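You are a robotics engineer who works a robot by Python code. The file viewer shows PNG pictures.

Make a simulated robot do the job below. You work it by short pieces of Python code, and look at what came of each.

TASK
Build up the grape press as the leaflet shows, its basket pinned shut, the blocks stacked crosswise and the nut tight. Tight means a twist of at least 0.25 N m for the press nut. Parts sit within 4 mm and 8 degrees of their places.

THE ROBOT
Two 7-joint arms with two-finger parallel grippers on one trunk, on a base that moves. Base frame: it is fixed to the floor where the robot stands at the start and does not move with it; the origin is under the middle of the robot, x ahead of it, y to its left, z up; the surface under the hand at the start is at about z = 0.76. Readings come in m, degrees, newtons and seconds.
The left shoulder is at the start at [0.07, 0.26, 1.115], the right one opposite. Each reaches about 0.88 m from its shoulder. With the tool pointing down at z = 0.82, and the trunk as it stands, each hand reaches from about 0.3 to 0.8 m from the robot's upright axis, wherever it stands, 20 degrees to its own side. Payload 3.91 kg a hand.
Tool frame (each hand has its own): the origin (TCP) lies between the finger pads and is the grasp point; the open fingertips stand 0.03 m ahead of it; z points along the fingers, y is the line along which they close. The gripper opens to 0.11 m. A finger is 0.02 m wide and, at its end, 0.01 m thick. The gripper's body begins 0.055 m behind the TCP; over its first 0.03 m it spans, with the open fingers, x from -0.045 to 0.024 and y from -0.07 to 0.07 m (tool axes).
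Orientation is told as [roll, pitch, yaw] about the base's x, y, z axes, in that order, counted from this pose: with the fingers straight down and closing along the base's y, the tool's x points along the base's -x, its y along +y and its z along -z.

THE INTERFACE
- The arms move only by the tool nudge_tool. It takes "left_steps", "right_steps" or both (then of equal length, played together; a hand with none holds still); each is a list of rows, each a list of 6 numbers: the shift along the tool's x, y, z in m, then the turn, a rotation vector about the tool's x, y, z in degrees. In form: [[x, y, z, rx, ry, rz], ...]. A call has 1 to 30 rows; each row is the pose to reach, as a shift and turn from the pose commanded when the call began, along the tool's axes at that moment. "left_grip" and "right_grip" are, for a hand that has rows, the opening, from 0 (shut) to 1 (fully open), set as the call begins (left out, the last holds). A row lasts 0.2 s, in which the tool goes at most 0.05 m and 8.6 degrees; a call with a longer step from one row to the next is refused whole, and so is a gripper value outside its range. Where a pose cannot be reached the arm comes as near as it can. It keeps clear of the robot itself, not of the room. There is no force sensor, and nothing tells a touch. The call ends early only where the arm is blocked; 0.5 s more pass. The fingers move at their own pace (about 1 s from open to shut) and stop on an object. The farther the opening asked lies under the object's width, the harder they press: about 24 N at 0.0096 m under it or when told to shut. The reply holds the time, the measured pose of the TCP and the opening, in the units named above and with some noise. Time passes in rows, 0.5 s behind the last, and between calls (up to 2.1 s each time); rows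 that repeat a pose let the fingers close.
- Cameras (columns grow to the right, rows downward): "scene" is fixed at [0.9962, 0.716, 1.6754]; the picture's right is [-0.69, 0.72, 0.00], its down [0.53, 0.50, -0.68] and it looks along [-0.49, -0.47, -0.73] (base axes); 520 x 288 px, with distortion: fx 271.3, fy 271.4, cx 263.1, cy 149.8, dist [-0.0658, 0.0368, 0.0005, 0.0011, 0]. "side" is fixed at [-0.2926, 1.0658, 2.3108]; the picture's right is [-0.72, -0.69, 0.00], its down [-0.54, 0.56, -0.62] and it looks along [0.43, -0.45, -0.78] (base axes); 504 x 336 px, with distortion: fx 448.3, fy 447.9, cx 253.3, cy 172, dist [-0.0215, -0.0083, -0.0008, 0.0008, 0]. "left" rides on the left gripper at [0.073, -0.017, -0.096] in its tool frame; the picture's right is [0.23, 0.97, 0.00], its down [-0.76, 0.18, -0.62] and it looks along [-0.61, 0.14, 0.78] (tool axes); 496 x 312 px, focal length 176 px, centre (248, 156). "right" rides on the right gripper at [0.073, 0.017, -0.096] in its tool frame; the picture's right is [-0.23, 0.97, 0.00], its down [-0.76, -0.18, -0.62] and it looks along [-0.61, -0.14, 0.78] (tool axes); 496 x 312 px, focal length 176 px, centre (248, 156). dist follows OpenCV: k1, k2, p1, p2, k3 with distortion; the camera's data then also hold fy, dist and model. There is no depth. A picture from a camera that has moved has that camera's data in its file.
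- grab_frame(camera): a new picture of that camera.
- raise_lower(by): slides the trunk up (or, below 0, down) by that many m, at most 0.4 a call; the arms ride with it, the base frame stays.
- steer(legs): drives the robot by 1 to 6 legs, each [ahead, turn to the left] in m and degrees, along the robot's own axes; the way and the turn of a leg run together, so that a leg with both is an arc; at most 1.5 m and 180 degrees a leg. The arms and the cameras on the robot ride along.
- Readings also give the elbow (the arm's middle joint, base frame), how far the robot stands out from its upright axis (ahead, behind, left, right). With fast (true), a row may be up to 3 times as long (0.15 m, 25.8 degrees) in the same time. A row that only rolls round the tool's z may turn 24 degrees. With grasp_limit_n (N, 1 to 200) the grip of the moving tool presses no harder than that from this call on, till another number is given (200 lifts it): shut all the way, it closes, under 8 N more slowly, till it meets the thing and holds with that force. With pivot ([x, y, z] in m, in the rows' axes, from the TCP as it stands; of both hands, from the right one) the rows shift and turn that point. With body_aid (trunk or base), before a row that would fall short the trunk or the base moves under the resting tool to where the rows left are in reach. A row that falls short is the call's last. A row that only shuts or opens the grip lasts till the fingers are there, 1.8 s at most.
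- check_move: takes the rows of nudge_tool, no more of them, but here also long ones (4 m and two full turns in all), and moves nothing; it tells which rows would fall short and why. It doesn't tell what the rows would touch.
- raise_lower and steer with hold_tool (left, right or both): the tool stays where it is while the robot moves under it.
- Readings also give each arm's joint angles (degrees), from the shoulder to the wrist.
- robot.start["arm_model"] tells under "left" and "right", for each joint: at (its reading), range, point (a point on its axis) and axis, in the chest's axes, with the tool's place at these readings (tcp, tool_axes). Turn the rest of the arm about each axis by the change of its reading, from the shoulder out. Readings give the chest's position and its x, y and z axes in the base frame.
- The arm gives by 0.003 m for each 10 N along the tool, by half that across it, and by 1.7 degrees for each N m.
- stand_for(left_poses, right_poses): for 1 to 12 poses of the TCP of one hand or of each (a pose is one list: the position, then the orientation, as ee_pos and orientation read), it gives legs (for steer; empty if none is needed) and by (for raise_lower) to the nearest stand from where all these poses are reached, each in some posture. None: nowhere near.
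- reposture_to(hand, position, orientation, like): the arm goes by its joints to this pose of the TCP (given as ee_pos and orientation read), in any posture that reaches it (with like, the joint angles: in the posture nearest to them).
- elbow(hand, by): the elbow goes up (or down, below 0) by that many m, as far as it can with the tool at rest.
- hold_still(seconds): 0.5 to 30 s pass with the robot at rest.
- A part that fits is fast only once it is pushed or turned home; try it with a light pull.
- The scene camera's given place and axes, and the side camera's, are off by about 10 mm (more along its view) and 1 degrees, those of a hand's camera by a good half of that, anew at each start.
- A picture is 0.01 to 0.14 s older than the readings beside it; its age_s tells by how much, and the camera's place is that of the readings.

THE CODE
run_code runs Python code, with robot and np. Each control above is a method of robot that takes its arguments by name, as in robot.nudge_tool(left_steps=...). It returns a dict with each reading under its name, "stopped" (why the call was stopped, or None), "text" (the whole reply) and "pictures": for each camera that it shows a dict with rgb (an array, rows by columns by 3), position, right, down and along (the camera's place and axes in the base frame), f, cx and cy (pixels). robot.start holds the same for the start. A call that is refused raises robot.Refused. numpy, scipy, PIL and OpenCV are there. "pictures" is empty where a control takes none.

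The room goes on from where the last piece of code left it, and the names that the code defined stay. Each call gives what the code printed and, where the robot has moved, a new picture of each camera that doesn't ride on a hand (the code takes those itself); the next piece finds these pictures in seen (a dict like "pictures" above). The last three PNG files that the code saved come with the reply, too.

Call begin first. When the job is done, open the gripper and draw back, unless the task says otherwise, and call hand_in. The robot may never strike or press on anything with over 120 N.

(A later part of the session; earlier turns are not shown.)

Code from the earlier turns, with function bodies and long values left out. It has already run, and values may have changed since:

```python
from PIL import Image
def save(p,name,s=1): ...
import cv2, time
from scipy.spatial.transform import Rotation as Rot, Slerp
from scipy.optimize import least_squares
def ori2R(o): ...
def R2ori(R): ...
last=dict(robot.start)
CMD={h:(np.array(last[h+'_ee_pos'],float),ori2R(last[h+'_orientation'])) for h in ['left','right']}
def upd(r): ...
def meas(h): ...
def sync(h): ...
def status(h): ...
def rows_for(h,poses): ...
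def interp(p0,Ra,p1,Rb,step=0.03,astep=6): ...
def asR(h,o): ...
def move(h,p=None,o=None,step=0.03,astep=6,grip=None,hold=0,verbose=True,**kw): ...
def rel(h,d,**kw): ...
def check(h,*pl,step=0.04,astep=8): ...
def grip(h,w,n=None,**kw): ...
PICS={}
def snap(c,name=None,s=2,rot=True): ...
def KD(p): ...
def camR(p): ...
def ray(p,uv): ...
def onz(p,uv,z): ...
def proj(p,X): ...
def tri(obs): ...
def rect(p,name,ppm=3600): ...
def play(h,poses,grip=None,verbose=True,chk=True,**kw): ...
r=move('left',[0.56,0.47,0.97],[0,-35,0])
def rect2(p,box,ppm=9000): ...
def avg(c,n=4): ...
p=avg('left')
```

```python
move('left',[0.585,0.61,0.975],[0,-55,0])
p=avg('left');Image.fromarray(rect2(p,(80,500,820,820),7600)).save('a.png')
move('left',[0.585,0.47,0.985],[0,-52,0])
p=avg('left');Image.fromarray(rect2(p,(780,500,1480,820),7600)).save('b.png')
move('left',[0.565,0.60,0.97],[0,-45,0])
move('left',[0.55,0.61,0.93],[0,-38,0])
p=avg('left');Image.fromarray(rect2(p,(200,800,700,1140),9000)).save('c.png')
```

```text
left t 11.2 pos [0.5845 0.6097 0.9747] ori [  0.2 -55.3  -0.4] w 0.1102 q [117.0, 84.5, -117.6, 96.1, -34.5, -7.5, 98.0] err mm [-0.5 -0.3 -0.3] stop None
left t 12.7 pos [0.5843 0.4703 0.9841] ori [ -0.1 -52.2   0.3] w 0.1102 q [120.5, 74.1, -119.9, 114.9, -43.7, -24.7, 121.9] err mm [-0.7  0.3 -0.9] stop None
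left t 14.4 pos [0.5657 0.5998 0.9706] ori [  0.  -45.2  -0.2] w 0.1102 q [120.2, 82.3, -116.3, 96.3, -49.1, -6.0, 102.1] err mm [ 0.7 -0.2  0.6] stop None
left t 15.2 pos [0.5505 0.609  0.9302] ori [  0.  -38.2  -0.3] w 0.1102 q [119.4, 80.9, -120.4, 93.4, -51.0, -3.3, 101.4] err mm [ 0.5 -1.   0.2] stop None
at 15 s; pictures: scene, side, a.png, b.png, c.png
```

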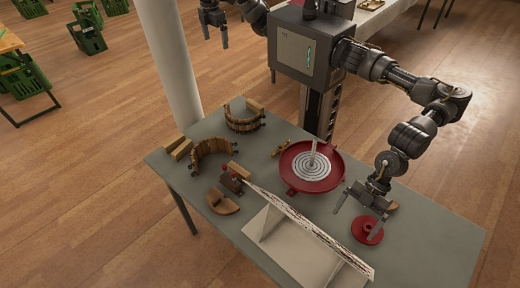

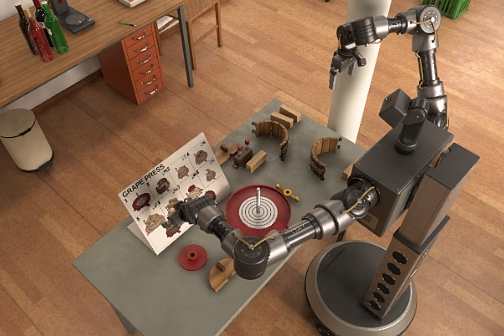

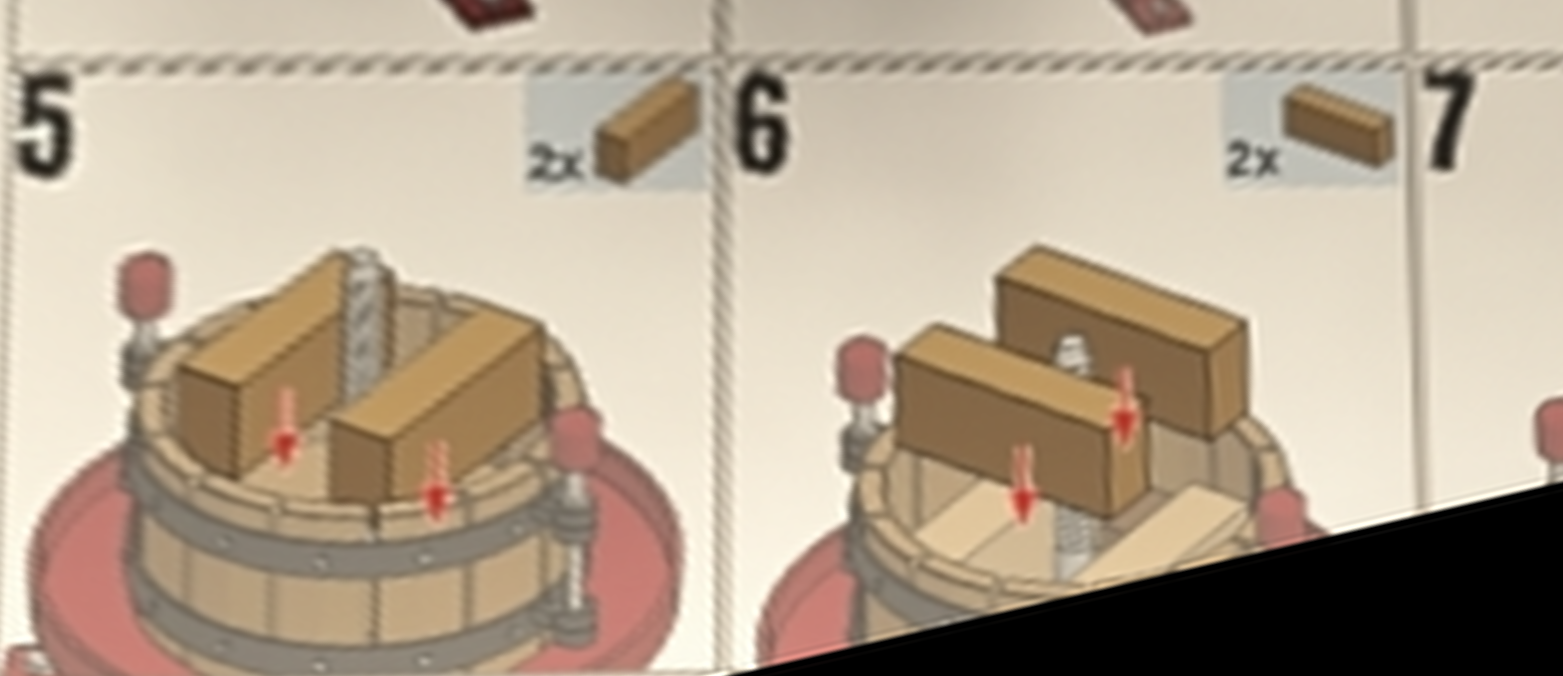

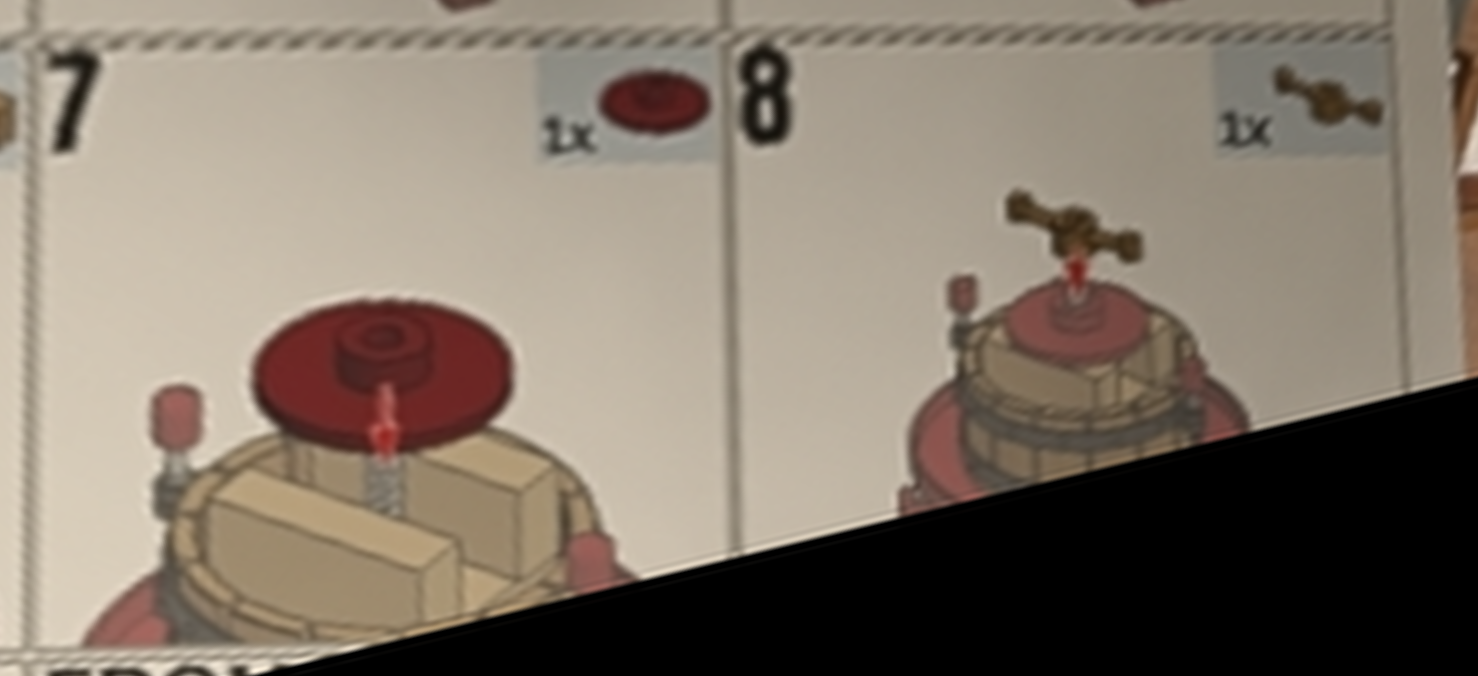

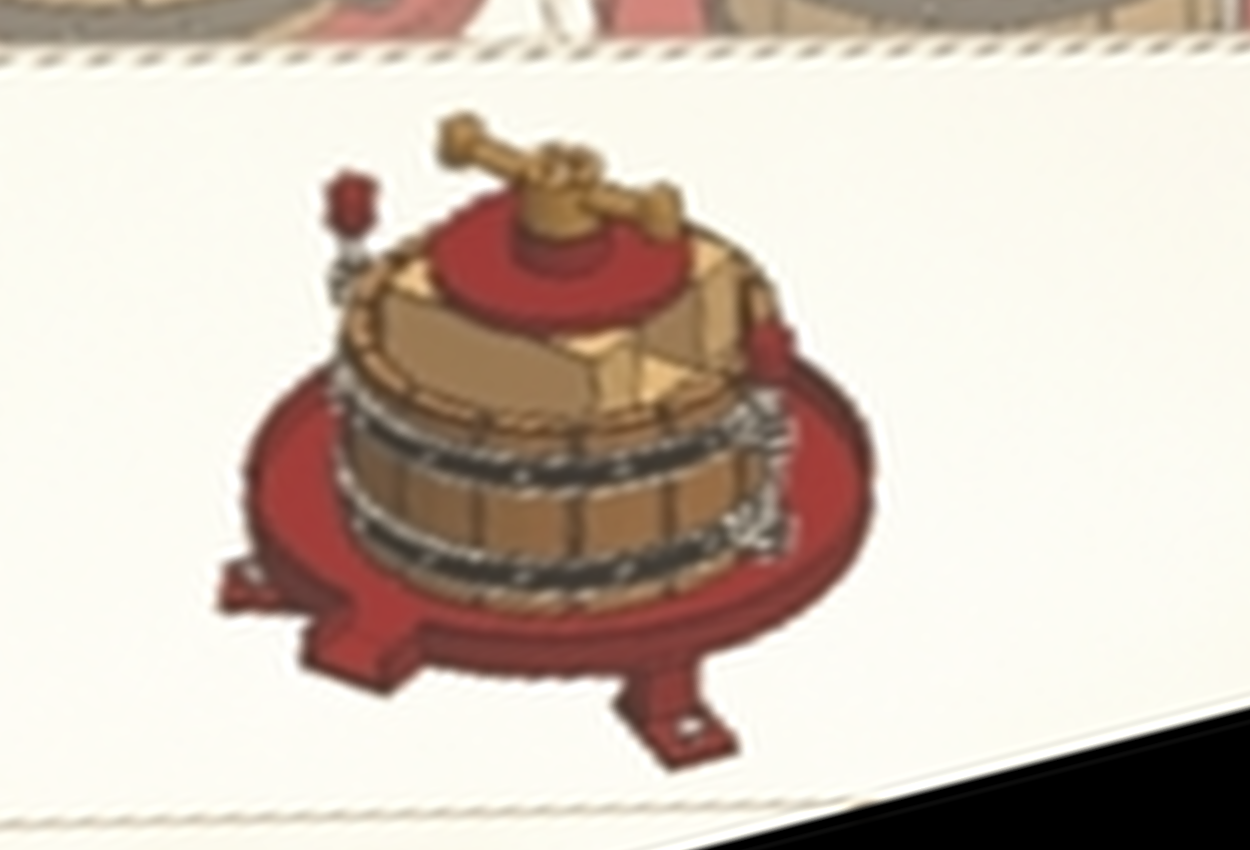

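```python
AM=robot.start['arm_model']
def fk(h,q,pts=False):
    m=AM[h];T=np.eye(4);P=[]
    for i in range(7):
        a=np.array(m['axis'][i]);a=a/np.linalg.norm(a);c=np.array(m['point'][i])
        P.append(T[:3,:3]@c+T[:3,3])
        Rr=Rot.from_rotvec(a*np.radians(q[i]-m['at'][i])).as_matrix()
        Ti=np.eye(4);Ti[:3,:3]=Rr;Ti[:3,3]=c-Rr@c;T=T@Ti
    p=T[:3,:3]@np.array(m['tcp'])+T[:3,3];R=T[:3,:3]@np.array(m['tool_axes']).T
    if pts: return p,R,np.array(P)
    return p,R
def chest(): return np.array(last['chest position']),np.array(last['chest axes']).T
c,Rc=chest();p,R=fk('left',last['left_joint angles']);print(c+Rc@p,R2ori(Rc@R),last['left_ee_pos'])
move('left',[0.48,0.61,1.02],[0,-20,0])
move('left',[0.38,0.63,1.0],[0,0,30])
snap('left','L1')
move('left',[0.36,0.50,1.08],[0,0,25])
snap('left','L2')
move('left',[0.33,0.37,1.08],[0,0,10])
snap('left','L3');
```

```text
[0.551  0.6093 0.9325] [ -0.0562 -38.1781  -0.2937] [0.5505, 0.609, 0.9302]
left t 16.6 pos [0.4807 0.6092 1.019 ] ori [  0.  -20.3  -0.2] w 0.1102 q [145.0, 73.8, -130.1, 89.6, -83.5, 9.2, 102.9] err mm [ 0.7 -0.8 -1. ] stop None
Traceback (most recent call last):
  File "code7", line 16, in <module>
    move('left',[0.38,0.63,1.0],[0,0,30])
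    ~~~~^^^^^^^^^^^^^^^^^^^^^^^^^^^^^^^^^
  File "code2", line 51, in move
    return play(h,poses,grip,verbose,**kw)
  File "code4", line 16, in play
    raise RuntimeError('CHECK: '+c['text'])
RuntimeError: CHECK: left hand would fall short: row 3, 4, 5, 6 (row 3: joint 3, 5 at its end (1 is at the shoulder); short by 0.018 m and 6.0 degrees; another posture of the arm reaches the last pose; with body_aid the robot looks for a place from which the rows are in reach)
at 17 s; pictures: scene, side
```

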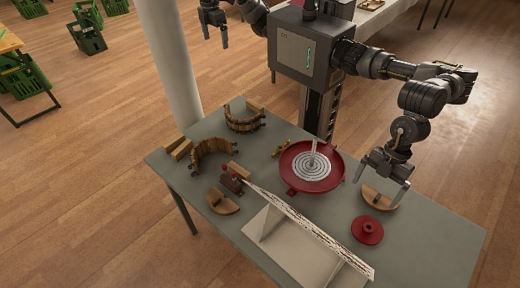

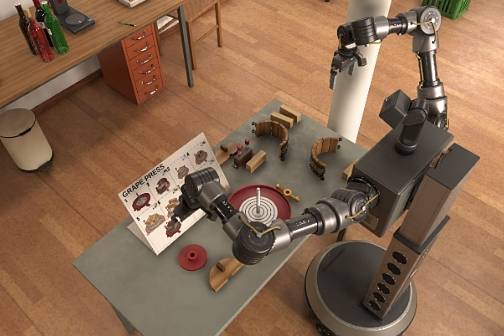

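```python
def _rot(a,t):
    K=np.array([[0,-a[2],a[1]],[a[2],0,-a[0]],[-a[1],a[0],0]]);return np.eye(3)+np.sin(t)*K+(1-np.cos(t))*K@K
AX={h:np.array([np.array(a)/np.linalg.norm(a) for a in AM[h]['axis']]) for h in AM}
def fkj(h,q):
    m=AM[h];R=np.eye(3);t=np.zeros(3);P=[];A=[]
    for i in range(7):
        a=AX[h][i];c=np.array(m['point'][i]);P.append(R@c+t);A.append(R@a)
        Rr=_rot(a,np.radians(q[i]-m['at'][i]));t=t+R@(c-Rr@c);R=R@Rr
    p=R@np.array(m['tcp'])+t;Rt=R@np.array(m['tool_axes']).T;P=np.array(P);A=np.array(A)
    return p,Rt,np.r_[np.cross(A,p-P).T,A.T],P
RNG=np.array(AM['left']['range'])
def ik(h,p,R,q0,cz=None,it=60):
    c,Rc=chest()
    if cz is not None: c=np.r_[c[:2],cz]
    pl=Rc.T@(np.array(p)-c);Rl=Rc.T@R;q=np.array(q0,float);mid=RNG.mean(1);hr=(RNG[:,1]-RNG[:,0])/2
    for i in range(it):
        pp,RR,J,P=fkj(h,q);e=np.r_[pl-pp,Rot.from_matrix(Rl@RR.T).as_rotvec()*0.3];J=J.copy();J[3:]*=0.3
        Ji=J.T@np.linalg.inv(J@J.T+1e-4*np.eye(6));s=(q-mid)/hr
        g=-s**5*0.6 if i<it-8 else 0*s; 
        dq=Ji@e+(np.eye(7)-np.linalg.pinv(J)@J)@g*0.5
        dq*=min(1,0.4/np.abs(dq).max()) if np.abs(dq).max()>0 else 1
        q=np.clip(q+np.degrees(dq),RNG[:,0],RNG[:,1])
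    pp,RR,J,P=fkj(h,q);err=np.linalg.norm(pl-pp)+0.3*Rot.from_matrix(Rl@RR.T).magnitude()
    return q,err,np.minimum(q-RNG[:,0],RNG[:,1]-q).min(),c+Rc@P[3]
def iks(h,p,o,cz=None,n=12):
    out=[];rs=np.random.RandomState(0)
    for k in range(n):
        q,e,m,el=ik(h,p,asR(h,o),rs.uniform(RNG[:,0],RNG[:,1])*0.8,cz)
        if e<0.002 and not any(np.abs(q-x[0]).max()<25 for x in out): out.append((q,m,el))
    return sorted(out,key=lambda x:-x[1])
for cz in [1.115,1.27,1.42]:
    for p,o in [([0.38,0.63,0.80],[0,0,0]),([0.365,0.36,0.9],[0,0,0]),([0.365,0.36,1.08],[0,0,0]),([0.6,0.15,0.85],[0,0,0])]:
        print(cz,p)
        for q,m,el in iks('left',p,o,cz): print('    ',q.round(),round(m),el.round(2))
```

```text
1.115 [0.38, 0.63, 0.8]
     [-40. 113.   2.  96. -48.  14. 110.] 26 [0.19 0.61 1.21]
     [109.  24. 123.  96.  48.  14. 150.] 22 [0.39 0.44 1.21]
     [ 86.  82. -96.  90. -80.  -1.  98.] 4 [0.15 0.63 1.11]
1.115 [0.365, 0.36, 0.9]
     [-40. 134.  26. 138. -51.   6. 165.] 6 [0.27 0.52 1.31]
     [ 121.   59. -120.  139.  -77.    8.  167.] 5 [0.27 0.57 1.22]
1.115 [0.365, 0.36, 1.08]
     [-14. 136.  34. 130. -65.  40. 160.] 11 [0.16 0.51 1.39]
1.115 [0.6, 0.15, 0.85]
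     [ 100.   13. -110.   75.  -75.   14.  152.] 9 [0.44 0.32 1.17]
1.27 [0.38, 0.63, 0.8]
     [ 52.  73. -82.  76. -59.  -3.  91.] 25 [0.18 0.61 1.19]
     [ 85.  27. 134.  78.  48.   3. 161.] 11 [0.39 0.45 1.22]
     [  18.   16.   55.   82.  -20. -106.  -37.] 9 [0.19 0.39 0.94]
     [  14.   20.   39.   82.   24. -107.  -65.] 8 [0.17 0.41 0.94]
1.27 [0.365, 0.36, 0.9]
     [  85.   59. -110.  128.  -72.  -16.  157.] 12 [0.29 0.57 1.24]
     [ 97. -16. 128. 128.  57. -15. 165.] 7 [0.44 0.18 1.3 ]
1.27 [0.365, 0.36, 1.08]
     [-35. 134.  27. 138. -53.  11. 166.] 6 [0.25 0.52 1.48]
     [125. -20. 118. 138.  56.  11. 157.] 3 [0.38 0.15 1.47]
1.27 [0.6, 0.15, 0.85]
     [ 77.  11. -99.  59. -74.  -5. 138.] 10 [0.44 0.3  1.18]
     [  34.   -8.   -4.   73.  -14. -108.   21.] 7 [0.3  0.21 0.98]
     [  35.   -5.  -18.   73.   20. -108.   -2.] 7 [0.31 0.22 0.98]
1.42 [0.38, 0.63, 0.8]
     [ 18.  18.  48.  51.  10. -76. -60.] 39 [0.2  0.4  1.09]
     [ 14.  32.  30.  41. -46. -63.   4.] 38 [0.17 0.48 1.12]
     [ 38.  53. -79.  41. -46.   4.  76.] 38 [0.23 0.54 1.23]
     [ 21.  45. -12.  32. -58. -32.  37.] 26 [0.2  0.52 1.18]
1.42 [0.365, 0.36, 0.9]
     [ 49.  54. -88. 105. -64. -30. 134.] 20 [0.26 0.55 1.26]
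     [  -5.    4.   10.  108.   18. -105.  -27.] 10 [0.07 0.29 1.04]
1.42 [0.365, 0.36, 1.08]
     [  93.   59. -113.  131.  -73.  -12.  160.] 11 [0.29 0.57 1.42]
     [101. -16. 126. 131.  58. -12. 162.] 7 [0.44 0.18 1.47]
     [-63. 137.  23. 131. -41. -12. 161.] 3 [0.34 0.51 1.52]
1.42 [0.6, 0.15, 0.85]
     [ 43.  -0. -22.  32. -41. -68.  55.] 23 [0.35 0.25 1.16]
     [ 36.  -5. -11.  43. -14. -78.  25.] 18 [0.31 0.22 1.13]
     [  63.   -7. -127.   18.  -52.   19.  131.] 16 [0.39 0.19 1.24]
     [ 36. -11.  -6.  41.  21. -77.  -9.] 12 [0.31 0.19 1.14]
at 17 s; pictures: none, as the robot has not moved
```

```python
def trunk(by,**kw):
    r=robot.raise_lower(by=by,**kw);upd(r)
    for h in CMD: sync(h)
    print('chest',last['chest position'],r['stopped'])
def repo(h,p,o,like=None):
    a=dict(hand=h,position=list(map(float,p)),orientation=list(map(float,R2ori(asR(h,o)))))
    if like is not None: a['like']=list(map(float,like))
    r=robot.reposture_to(**a);upd(r);CMD[h]=(np.array(p,float),asR(h,o));status(h)
    if r['stopped']: sync(h);raise RuntimeError(r['text'])
trunk(0.28)
move('left',[0.44,0.61,1.05],[0,-10,10])
move('left',[0.37,0.62,0.98],[0,0,20])
snap('left','L1')
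move('left',[0.35,0.52,1.08],[0,0,10])
snap('left','L2')
move('left',[0.33,0.37,1.08],[0,0,10])
snap('left','L3');
```

```text
chest [0.0001, 0.0015, 1.3924] None
left t 23.1 pos [0.4396 0.6092 1.0523] ori [ -0.1 -10.1  10. ] w 0.1102 q [104.2, 77.7, -125.5, 92.4, -59.0, -1.9, 114.1] err mm [-0.4 -0.8  2.3] stop None
left t 24.4 pos [0.3695 0.6203 0.9812] ori [ 0.1 -0.1 19.9] w 0.1102 q [92.6, 78.4, -125.3, 89.7, -57.3, 0.6, 121.2] err mm [-0.5  0.3  1.2] stop None
left t 25.9 pos [0.3506 0.5224 1.0814] ori [ 0.1 -0.2 10.1] w 0.1102 q [104.0, 82.4, -115.2, 117.7, -79.0, -3.8, 134.8] err mm [0.6 2.4 1.4] stop None
left t 28.6 pos [0.3285 0.3727 1.0812] ori [-0.2 -0.2  9.8] w 0.1102 q [118.3, 55.5, -145.8, 139.7, -56.5, -12.5, 172.5] err mm [-1.5  2.7  1.2] stop None
at 29 s; pictures: scene, side, L1.png, L2.png, L3.png
```

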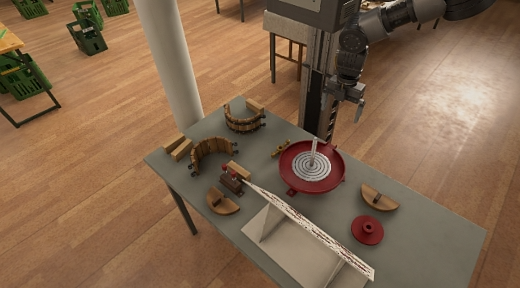

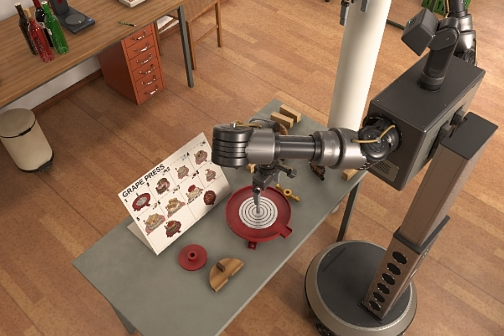

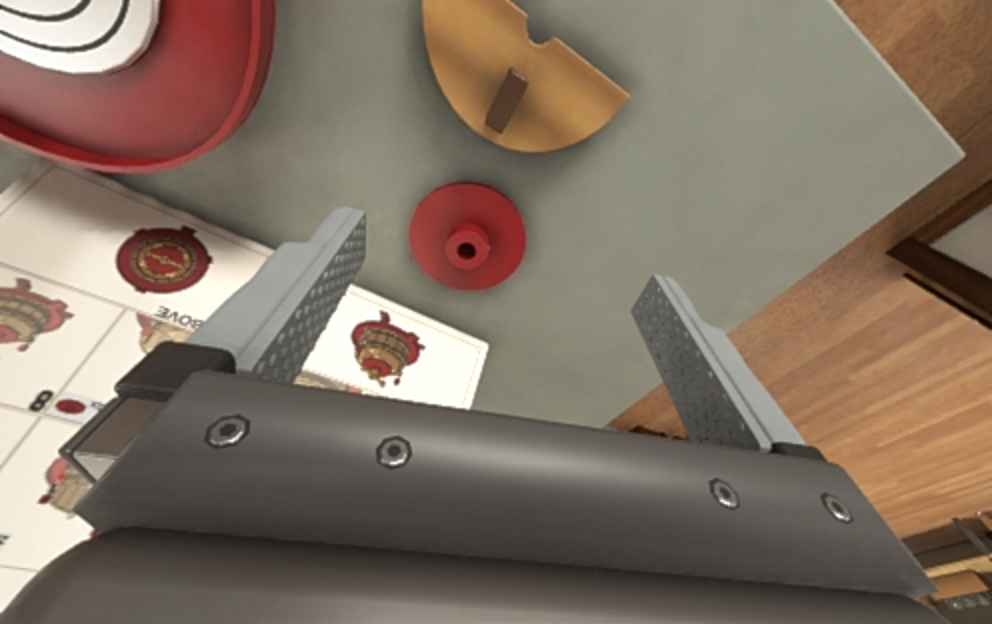

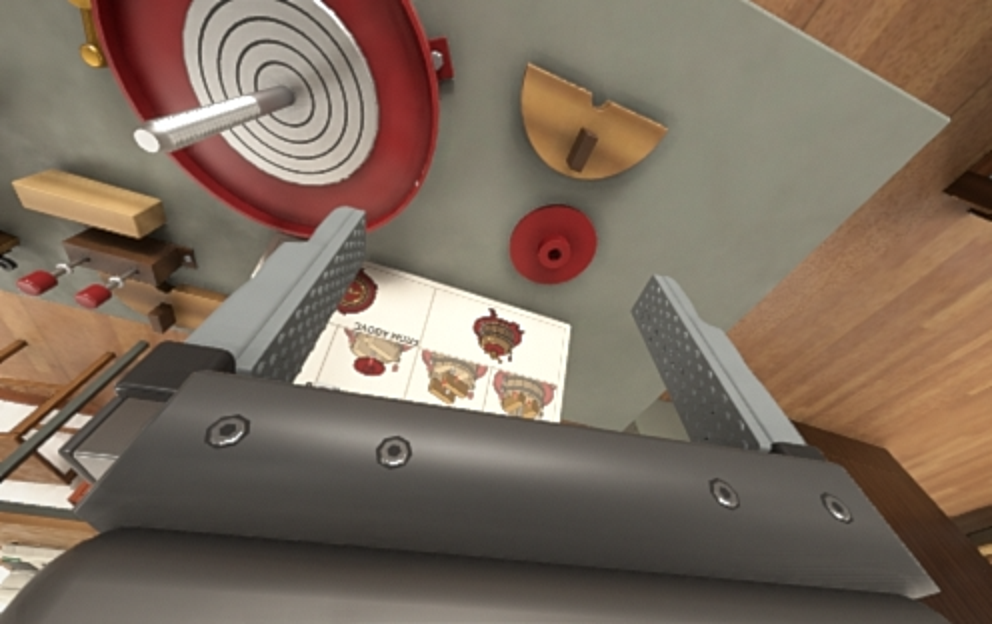

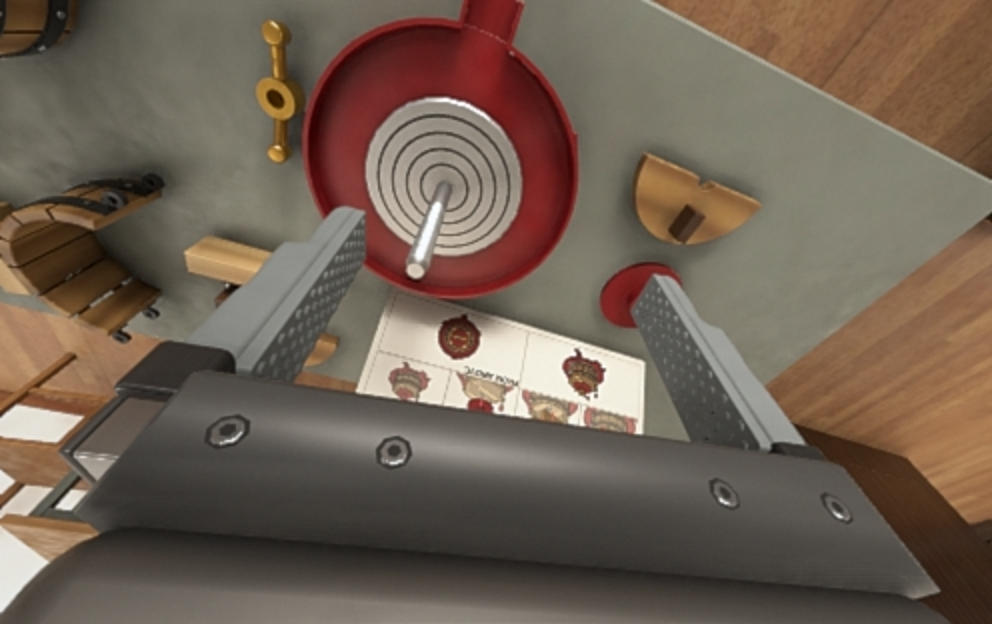

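```python
def trymove(h,p,o,name=None,**kw):
    try:
        move(h,p,o,hold=1,**kw)
        if name: PICS[name]=snap(h)
        return True
    except RuntimeError as e:
        print(name,str(e)[:220]);return False
views=[([0.45,0.38,1.08],[0,0,-20]),([0.46,0.33,1.08],[0,0,-60]),([0.48,0.25,1.04],[0,0,-60]),([0.50,0.15,1.0],[0,0,-30]),([0.48,0.10,1.0],[0,0,-80]),
([0.42,0.12,1.0],[0,0,-120]),([0.44,0.25,1.08],[0,0,-130]),([0.45,0.45,1.09],[0,0,-130]),([0.48,0.48,1.07],[0,-15,-70]),([0.48,0.50,1.05],[0,-25,-10]),([0.47,0.52,1.0],[10,-15,35])]
for i,(p,o) in enumerate(views): trymove('left',p,o,'L%d'%(i+4))
def sheet(names,fn,cols=3,s=1):
    ims=[PICS[n]['rgb'].copy() for n in names if n in PICS]
    for im,n in zip(ims,[n for n in names if n in PICS]): cv2.putText(im,n,(5,300),0,0.7,(255,255,0),2)
    while len(ims)%cols: ims.append(ims[0]*0)
    im=np.vstack([np.hstack(ims[i:i+cols]) for i in range(0,len(ims),cols)])
    Image.fromarray(cv2.resize(im,None,fx=s,fy=s,interpolation=cv2.INTER_CUBIC)).save(fn)
sheet(['L%d'%i for i in range(4,15)],'a.png')
```

```text
left t 30.3 pos [0.4509 0.3796 1.0813] ori [  0.3   0.  -20.1] w 0.1102 q [105.7, 53.0, -123.8, 114.8, -67.1, -0.3, 128.8] err mm [ 0.9 -0.4  1.3] stop None
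left t 32.2 pos [0.46   0.3322 1.0804] ori [  0.4   0.2 -59.9] w 0.1102 q [104.6, 45.6, -123.3, 115.4, -65.3, -0.5, 96.9] err mm [0.  2.2 0.4] stop None
left t 33.6 pos [0.4791 0.251  1.0403] ori [  0.3   0.  -59.8] w 0.1102 q [97.5, 32.5, -121.3, 109.3, -62.3, -3.0, 104.7] err mm [-0.9  1.   0.3] stop None
left t 35.3 pos [0.4994 0.1517 1.    ] ori [  0.2  -0.1 -29.9] w 0.1102 q [89.4, 17.7, -116.7, 96.7, -63.5, -3.7, 138.4] err mm [-0.6  1.7  0. ] stop None
left t 37.7 pos [0.48   0.1008 1.0004] ori [  0.2   0.  -79.9] w 0.1102 q [91.2, 9.7, -120.9, 97.9, -59.5, -3.0, 97.1] err mm [0.  0.8 0.4] stop None
left t 39.6 pos [0.4194 0.12   1.0012] ori [   0.2    0.2 -119.9] w 0.1102 q [93.6, 11.5, -125.7, 112.8, -56.1, -9.8, 67.3] err mm [-0.6  0.   1.2] stop None
left t 41.5 pos [0.4401 0.2506 1.081 ] ori [   0.2    0.2 -130. ] w 0.1102 q [104.6, 34.0, -124.8, 121.5, -61.1, -3.1, 43.1] err mm [0.1 0.6 1. ] stop None
left t 43.6 pos [0.4499 0.4503 1.0897] ori [   0.2    0.2 -130. ] w 0.1102 q [107.0, 61.6, -123.6, 108.7, -69.7, 1.6, 5.2] err mm [-0.1  0.3 -0.3] stop None
left t 46.7 pos [0.4794 0.48   1.0712] ori [  0.1 -15.1 -70. ] w 0.1102 q [97.3, 68.0, -115.7, 94.9, -59.8, 11.4, 47.6] err mm [-0.6  0.   1.2] stop None
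left t 49.2 pos [0.4802 0.4995 1.0495] ori [  0.2 -25.2  -9.8] w 0.1102 q [87.8, 77.7, -111.3, 107.8, -43.1, -14.9, 104.1] err mm [ 0.2 -0.5 -0.5] stop None
left t 51.4 pos [0.4713 0.5199 1.001 ] ori [ 10.  -15.1  35.2] w 0.1102 q [87.1, 59.9, -115.7, 98.0, -67.6, -22.5, 165.0] err mm [ 1.3 -0.1  1. ] stop None
at 51 s; pictures: scene, side, a.png
```

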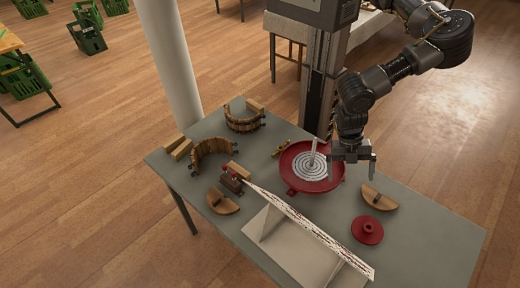

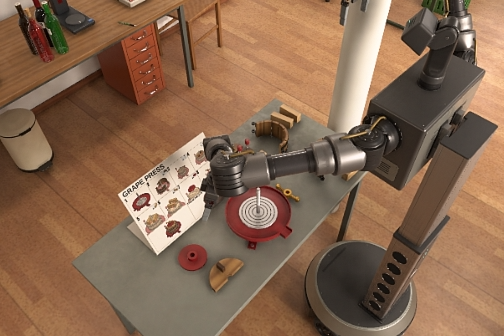

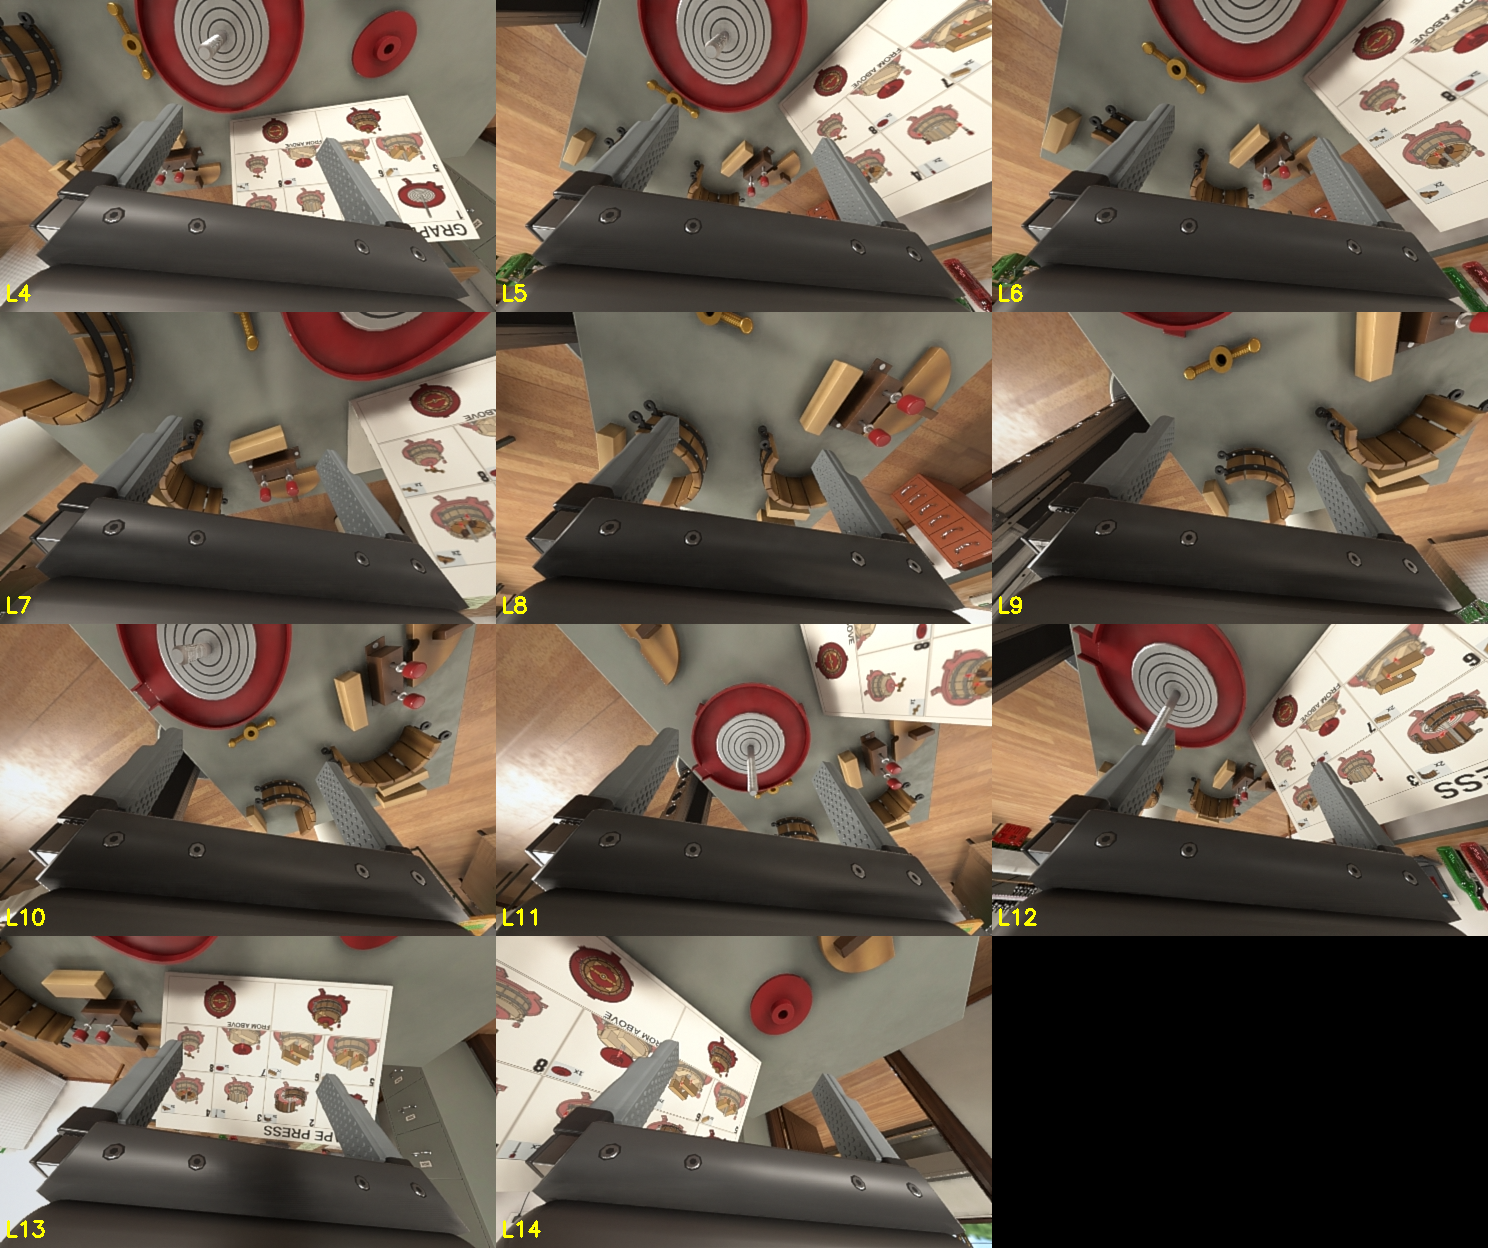

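```python
import copy
HE={'left':np.zeros(6),'right':np.zeros(6)}
def cal(p,he=None):
    if p.get('cam') not in HE: return p
    he=HE[p['cam']] if he is None else he
    q=dict(p);R=camR(p);q['position']=np.array(p['position'])+R@he[:3];R=R@Rot.from_rotvec(he[3:6]).as_matrix()
    q['right'],q['down'],q['along']=R.T;q['cam']='cal';return q
def P(n): return cal(PICS[n])
GM={}
m=np.zeros((312,496),np.uint8)
cv2.fillPoly(m,[np.array([[20,312],[0,280],[25,225],[55,180],[75,168],[92,168],[138,116],[168,100],[187,100],[187,140],[155,188],[340,215],[313,158],[326,133],[338,133],[366,164],[405,220],[425,230],[475,296],[480,312]])],255)
GM['left']=m>0;GM['right']=GM['left'][:,::-1]
def pj(p,X):
    Xc=(X-p['position'])@camR(p);return np.stack([p['f']*Xc[...,0]/Xc[...,2]+p['cx'],p['f']*Xc[...,1]/Xc[...,2]+p['cy']],-1),Xc[...,2]
def warp(p,O,ex,ey,W,H,res,mask=None,interp=cv2.INTER_CUBIC):
    u,v=np.meshgrid(np.arange(W)*res,np.arange(H)*res)
    X=np.array(O)+u[...,None]*np.array(ex)+v[...,None]*np.array(ey)
    if 'dist' in p: uv=proj(p,X.reshape(-1,3)).reshape(H,W,2);z=np.ones((H,W))
    else: uv,z=pj(p,X)
    uv=uv.astype(np.float32);uv[z<0.01]=-100
    im=cv2.remap(p['rgb'],uv[...,0],uv[...,1],interp)
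    ok=np.ones(p['rgb'].shape[:2],np.uint8) if mask is None else (~mask).astype(np.uint8)
    return im,cv2.remap(ok,uv[...,0],uv[...,1],cv2.INTER_NEAREST)>0
LO=np.array([0.553,0.745,0.765])+0.31*np.array([0.46,0,0.887]);Lex=np.array([0,-1.,0]);Ley=-np.array([0.46,0,0.887])
def tracks(names,ref,O,ex,ey,W,H,res,pts,hw=14,sr=22,thr=0.85):
    ims={}
    for n in names:
        im,ok=warp(P(n),O,ex,ey,W,H,res,GM[PICS[n]['cam']]);g=cv2.cvtColor(im,cv2.COLOR_RGB2GRAY).astype(np.float32);ims[n]=(cv2.GaussianBlur(g,(0,0),1.0),ok)
    out=[]
    for (x,y) in pts:
        x=int(x);y=int(y)
        if min(x,y)<hw+sr or x>W-hw-sr-1 or y>H-hw-sr-1: continue
        if not ims[ref][1][y-hw:y+hw+1,x-hw:x+hw+1].all(): continue
        T=ims[ref][0][y-hw:y+hw+1,x-hw:x+hw+1];tr=[]
        for n in names:
            S=ims[n][0][y-hw-sr:y+hw+sr+1,x-hw-sr:x+hw+sr+1];c=cv2.matchTemplate(S,T,cv2.TM_CCOEFF_NORMED);j,i=np.unravel_index(c.argmax(),c.shape)
            if c[j,i]<thr or min(i,j)<1 or max(i,j)>=2*sr: continue
            xx,yy=x+i-sr,y+j-sr
            if not ims[n][1][yy-hw:yy+hw+1,xx-hw:xx+hw+1].all(): continue
            dx=(c[j,i-1]-c[j,i+1])/(2*(c[j,i-1]-2*c[j,i]+c[j,i+1]));dy=(c[j-1,i]-c[j+1,i])/(2*(c[j-1,i]-2*c[j,i]+c[j+1,i]))
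            X=np.array(O)+(xx+dx)*res*np.array(ex)+(yy+dy)*res*np.array(ey);tr.append((n,pj(P(n),X)[0]))
        if len(tr)>=3: out.append(tr)
    return out
LN=['lf0']+['L%d'%i for i in range(1,15)]
TR=[]
for ref in ['lf0','L13','L4','L12']:
    im,ok=warp(P(ref),LO+np.array([0,0.04,0])-0.03*Ley,Lex,Ley,520,380,0.001,GM['left']);g=cv2.cvtColor(im,cv2.COLOR_RGB2GRAY)
    mk=np.zeros_like(g);mk[50:330,70:440]=255;mk[~ok]=0
    pts=cv2.goodFeaturesToTrack(g,25,0.05,25,mask=mk,blockSize=11)[:,0]
    TR+=tracks(LN,ref,LO+np.array([0,0.04,0])-0.03*Ley,Lex,Ley,520,380,0.001,pts)
print(len(TR),np.mean([len(t) for t in TR]))
def top(n,c,z,half=0.16,res=0.0004,p=None):
    p=P(n) if p is None else p
    N=int(2*half/res);return warp(p,[c[0]+half,c[1]+half,z],[0,-1,0],[-1,0,0],N,N,res)[0]
ims=[top(n,(0.365,0.36),0.82,0.2,0.001) for n in ['L2','L3','L4','L5','L10','L11','L12','L6']]
Image.fromarray(np.vstack([np.hstack(ims[:4]),np.hstack(ims[4:])])).save('a.png')
```

```text
56 5.142857142857143
at 51 s; pictures: a.png
```

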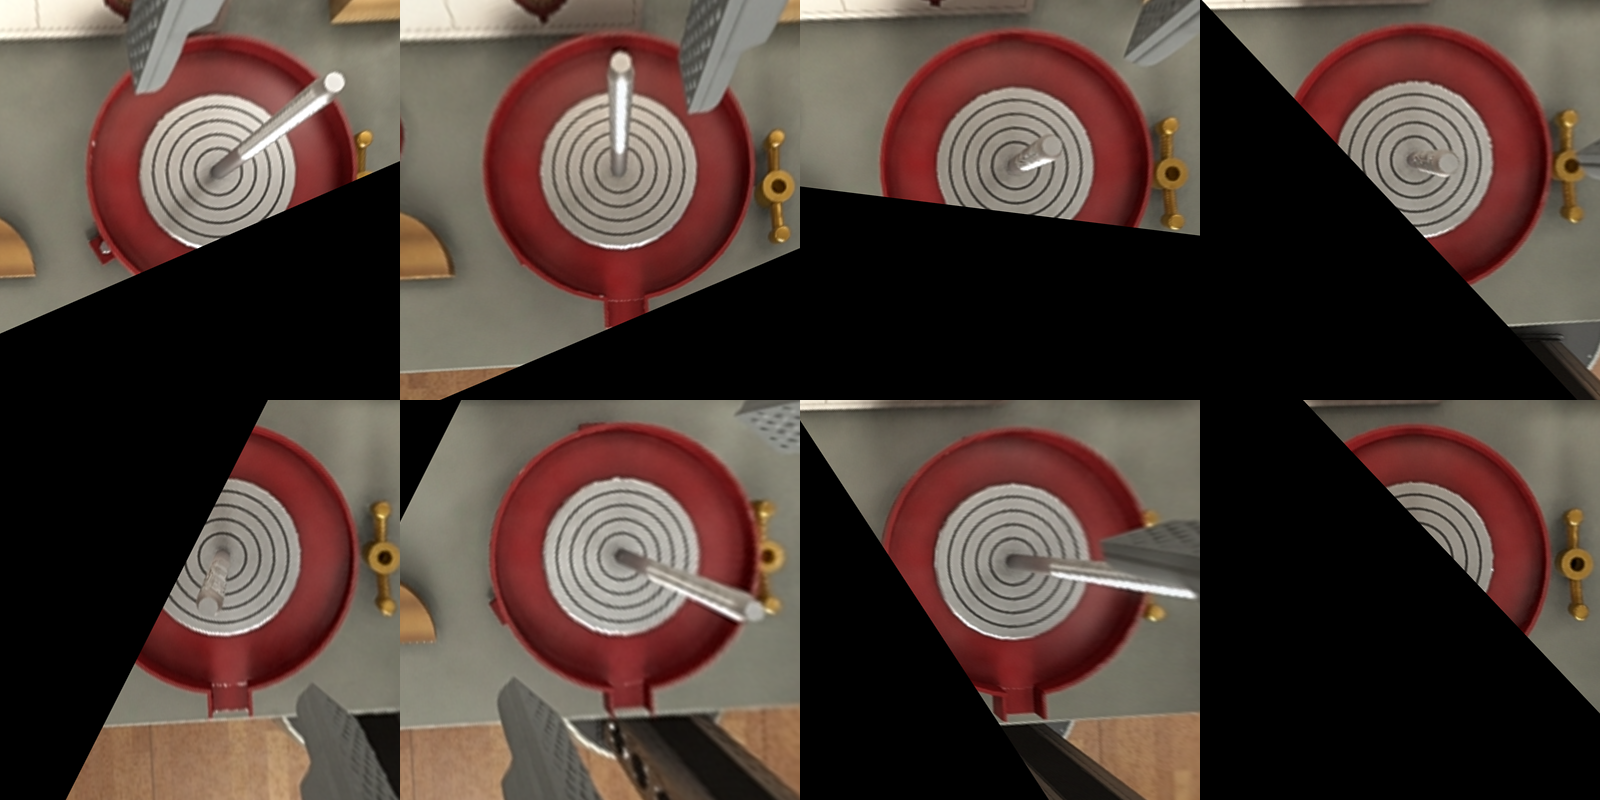

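```python
from scipy import ndimage as ndi
def gray(p): return cv2.cvtColor(p['rgb'],cv2.COLOR_RGB2GRAY).astype(float)
def samp(g,uv,order=1): return ndi.map_coordinates(g,[uv[...,1],uv[...,0]],order=order,cval=np.nan)
def ringpts(n,c,z,radii,sr=0.005):
    p=P(n);g=gray(p);g[GM[PICS[n]['cam']]]=np.nan;out=[]
    for k,r in enumerate(radii):
        for a in np.radians(np.arange(0,360,6)):
            rr=r+np.linspace(-sr,sr,41);X=np.c_[c[0]+rr*np.cos(a),c[1]+rr*np.sin(a),0*rr+z];uv,_=pj(p,X);s=samp(g,uv)
            if np.isnan(s).any(): continue
            s=ndi.gaussian_filter1d(s,2);i=s.argmin()
            if i<8 or i>32: continue
            bg=min(s[:i].max(),s[i:].max())
            if bg-s[i]<22 or bg<90: continue
            w=np.clip(bg-s-0.4*(bg-s[i]),0,None);out.append((k,*(w@uv/w.sum())))
    return np.array(out)
def onzv(p,uv,z):
    d=np.c_[(uv[:,0]-p['cx'])/p['f'],(uv[:,1]-p['cy'])/p['f'],np.ones(len(uv))]@camR(p).T
    return p['position']+d*((z-p['position'][2])/d[:,2])[:,None]
def px2w(u,v,c=(0.365,0.36),half=0.2,res=0.001): return np.array([c[0]+half-v*res,c[1]+half-u*res])
init={'L2':(218,172),'L3':(219,171),'L4':(215,165),'L5':(215,160),'L10':(222,157),'L11':(221,156),'L12':(212,161),'L6':(216,160)}
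RP={}
for n,uv in init.items():
    c=px2w(*uv);rad=np.array([.023,.037,.051,.065])
    for it in range(2):
        o=ringpts(n,c,0.82,rad);X=onzv(P(n),o[:,1:],0.82);k=o[:,0].astype(int)
        f=least_squares(lambda x:np.hypot(*(X[:,:2]-x[:2]).T)-x[2:][k],np.r_[c,rad],loss='soft_l1',f_scale=0.0005);c=f.x[:2];rad=f.x[2:]
    RP[n]=o[np.abs(f.fun)<0.0012];print(n,len(o),c,rad,f.fun.std())
tops={'L2':(335,82),'L3':(222,62),'L4':(248,147),'L5':(248,162),'L10':(208,207),'L11':(353,211)}
TOP=[(n,pj(P(n),np.r_[px2w(*uv),0.82])[0]) for n,uv in tops.items()]
nuts={'L3':(379,186),'L4':(373,173),'L5':(373,165),'L10':(384,157),'L6':(377,164)}
NUT=[(n,pj(P(n),np.r_[px2w(*uv),0.82])[0]) for n,uv in nuts.items()]
def trif(obs):
    A=np.zeros((3,3));b=np.zeros(3)
    for p,uv in obs:
        d=camR(p)@np.array([(uv[0]-p['cx'])/p['f'],(uv[1]-p['cy'])/p['f'],1]);d/=np.linalg.norm(d);M=np.eye(3)-np.outer(d,d);A+=M;b+=M@p['position']
    return np.linalg.solve(A,b)
def resid(x,det=False):
    C={n:cal(PICS[n],x[:6]) for n in LN};r=[];Xs=[]
    for t in TR+[TOP]*3:
        X=trif([(C[n],uv) for n,uv in t]);Xs.append(X)
        r+=[pj(C[n],X)[0]-uv for n,uv in t]
    r2=[]
    for n,o in RP.items():
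        X=onzv(C[n],o[:,1:],x[8]);r2.append((np.hypot(*(X[:,:2]-x[6:8]).T)-x[9:13][o[:,0].astype(int)])*500*0.5)
    if det: return np.array(r),r2,Xs
    return np.r_[np.ravel(r),np.concatenate(r2),(Xs[-1][:2]-x[6:8])*1000]
f=least_squares(resid,np.r_[np.zeros(6),0.40,0.34,0.82,.023,.037,.051,.065],loss='soft_l1',f_scale=0.4,x_scale=0.001)
print(f.x, np.degrees(f.x[3:6]));r,r2,Xs=resid(f.x,True);print(np.median(np.abs(r)),[round(a.std()*4,2) for a in r2],Xs[-1],r[-6:])
print(np.sqrt(np.diag(np.linalg.inv(f.jac.T@f.jac)))*0.3*1000)
```

```text
L2 211 [0.3937 0.342 ] [0.0234 0.0373 0.0513 0.0652] 8.85217892099433e-05
L3 219 [0.3961 0.3417] [0.0234 0.0374 0.0514 0.0654] 0.0001267270654696188
L4 195 [0.3998 0.3449] [0.0235 0.0376 0.0517 0.0657] 0.00011511764692155046
L5 192 [0.4054 0.3459] [0.0235 0.0376 0.0517 0.0657] 8.096339312394363e-05
L10 163 [0.4086 0.338 ] [0.0236 0.0377 0.0518 0.0659] 9.905656604718606e-05
L11 219 [0.4089 0.3385] [0.0233 0.0373 0.0513 0.0652] 0.0002058665199078877
L12 218 [0.4037 0.3471] [0.0232 0.0371 0.051  0.0648] 0.00013668184277457985
L6 45 [0.405  0.3457] [1.6531 0.0378 0.0518 0.0659] 5.261952377853714e-05
[-0.0036 -0.0034  0.0064 -0.0067 -0.0039 -0.0092  0.4019  0.3378  0.8145  0.0234  0.0375  0.0516  0.0655] [-0.3862 -0.2259 -0.5252]
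0.29669152570863844 [np.float64(0.9), np.float64(0.32), np.float64(0.74), np.float64(1.2), np.float64(0.72), np.float64(0.28), np.float64(0.68), np.float64(0.49)] [0.4023 0.3382 0.9681] [[ 1.3879  1.6222]
 [ 0.5848 -0.165 ]
 [-2.4941  0.3098]
 [-1.9888 -0.5556]
 [ 0.0937 -2.1857]
 [-0.2163 -0.1937]]
[0.2072 0.2699 0.1364 0.5528 0.4523 0.4294 0.0627 0.0619 0.2711 0.0725 0.0714 0.0723 0.0748]
at 51 s; pictures: none, as the robot has not moved
```

```python
HE['left']=f.x[:6].copy();G0=f.x[6:].copy()
Xs=np.array(Xs[:-3]);good=np.abs((Xs-LO)@np.cross(Lex,Ley))<0.03
cen=Xs[good].mean(0);nrm=np.linalg.svd(Xs[good]-cen)[2][2];print(cen,nrm,((Xs[good]-cen)@nrm).std())
nrm*=np.sign(nrm[2]);Lex=np.cross([0,0,1],nrm);Lex/=np.linalg.norm(Lex);Ley=np.cross(Lex,nrm);Ley*=-np.sign(Ley[2]);print(Lex,Ley)
LO2=cen-0.26*Lex-0.2*Ley
TR=[]
for ref in ['lf0','L13','L4','L12','L14','L1']:
    im,ok=warp(P(ref),LO2,Lex,Ley,520,400,0.001,GM['left']);g=cv2.cvtColor(im,cv2.COLOR_RGB2GRAY)
    mk=np.zeros_like(g);mk[85:325,50:400]=255;mk[~ok]=0
    pts=cv2.goodFeaturesToTrack(g,20,0.05,25,mask=mk,blockSize=11)[:,0]
    TR+=tracks(LN,ref,LO2,Lex,Ley,520,400,0.001,pts,sr=8,thr=0.88)
print(len(TR),np.mean([len(t) for t in TR]))
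ims=[warp(P(n),LO2,Lex,Ley,520,400,0.001)[0] for n in ['lf0','L13','L4']]
Image.fromarray(np.hstack(ims)).save('a.png')
ims=[top(n,(0.402,0.338),0.968,0.02,0.0001) for n in ['L2','L3','L4','L5','L10','L11']]
for im in ims: cv2.drawMarker(im,(200,200),(255,0,0),0,20)
Image.fromarray(np.vstack([np.hstack(ims[:3]),np.hstack(ims[3:])])).save('b.png')
def resid2(x,det=False):
    D=x[13:].reshape(-1,6)
    C={n:cal(PICS[n],x[:6]+D[i]) for i,n in enumerate(LN)};r=[];Xs=[]
    for t in TR:
        X=trif([(C[n],uv) for n,uv in t]);Xs.append(X)
        r+=[pj(C[n],X)[0]-uv for n,uv in t]
    r2=[]
    for n,o in RP.items():
        X=onzv(C[n],o[:,1:],x[8]);r2.append((np.hypot(*(X[:,:2]-x[6:8]).T)-x[9:13][o[:,0].astype(int)])*500*0.5)
    if det: return np.array(r),r2,Xs,D
    return np.r_[np.ravel(r),np.concatenate(r2),(D/np.array([.0005]*3+[.002]*3)).ravel()*0.25]
f2=least_squares(resid2,np.r_[f.x,np.zeros(6*len(LN))],loss='soft_l1',f_scale=0.4,x_scale=0.001,max_nfev=15)
r,r2,Xs,D=resid2(f2.x,True);print(f2.x[:13],np.median(np.abs(r)),[round(a.std()*4,2) for a in r2]);print(np.c_[D[:,:3]*1000,np.degrees(D[:,3:])].round(2))
```

```text
[0.6445 0.5162 0.8899] [ 0.87    0.0305 -0.492 ] 0.0007718901159248515
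[ 0.0351 -0.9994  0.    ] [-0.4917 -0.0173 -0.8706]
73 5.890410958904109
[-0.0047 -0.0034  0.006  -0.0069 -0.0023 -0.0064  0.402   0.338   0.8154  0.0234  0.0374  0.0513  0.0653] 0.038928585636682556 [np.float64(0.1), np.float64(0.11), np.float64(0.12), np.float64(0.09), np.float64(0.11), np.float64(0.19), np.float64(0.11), np.float64(0.06)]
[[ 0.15  0.41  0.5  -0.05  0.01 -0.03]
 [ 0.04 -0.18 -0.2   0.03 -0.02  0.03]
 [-0.28  0.51  0.15 -0.15  0.03 -0.13]
 [ 0.09  0.17  0.04 -0.04  0.09 -0.02]
 [ 0.01 -0.29  0.22  0.08 -0.04  0.01]
 [-0.67  0.12  0.66  0.11 -0.13 -0.02]
 [-0.32 -0.09 -0.2   0.   -0.09 -0.  ]
 [-0.06  0.26 -0.11 -0.01  0.04  0.07]
 [ 0.    0.    0.   -0.   -0.   -0.  ]
 [-0.   -0.    0.   -0.    0.   -0.  ]
 [ 0.   -0.55  0.27  0.09  0.03  0.04]
 [-0.03  0.12 -0.4  -0.05  0.01  0.04]
 [ 0.29 -0.03  0.04 -0.13  0.07 -0.01]
 [ 0.63 -0.25 -0.26  0.05  0.02 -0.02]
 [ 0.12 -0.19 -0.69  0.04 -0.04  0.02]]
at 51 s; pictures: a.png, b.png
```

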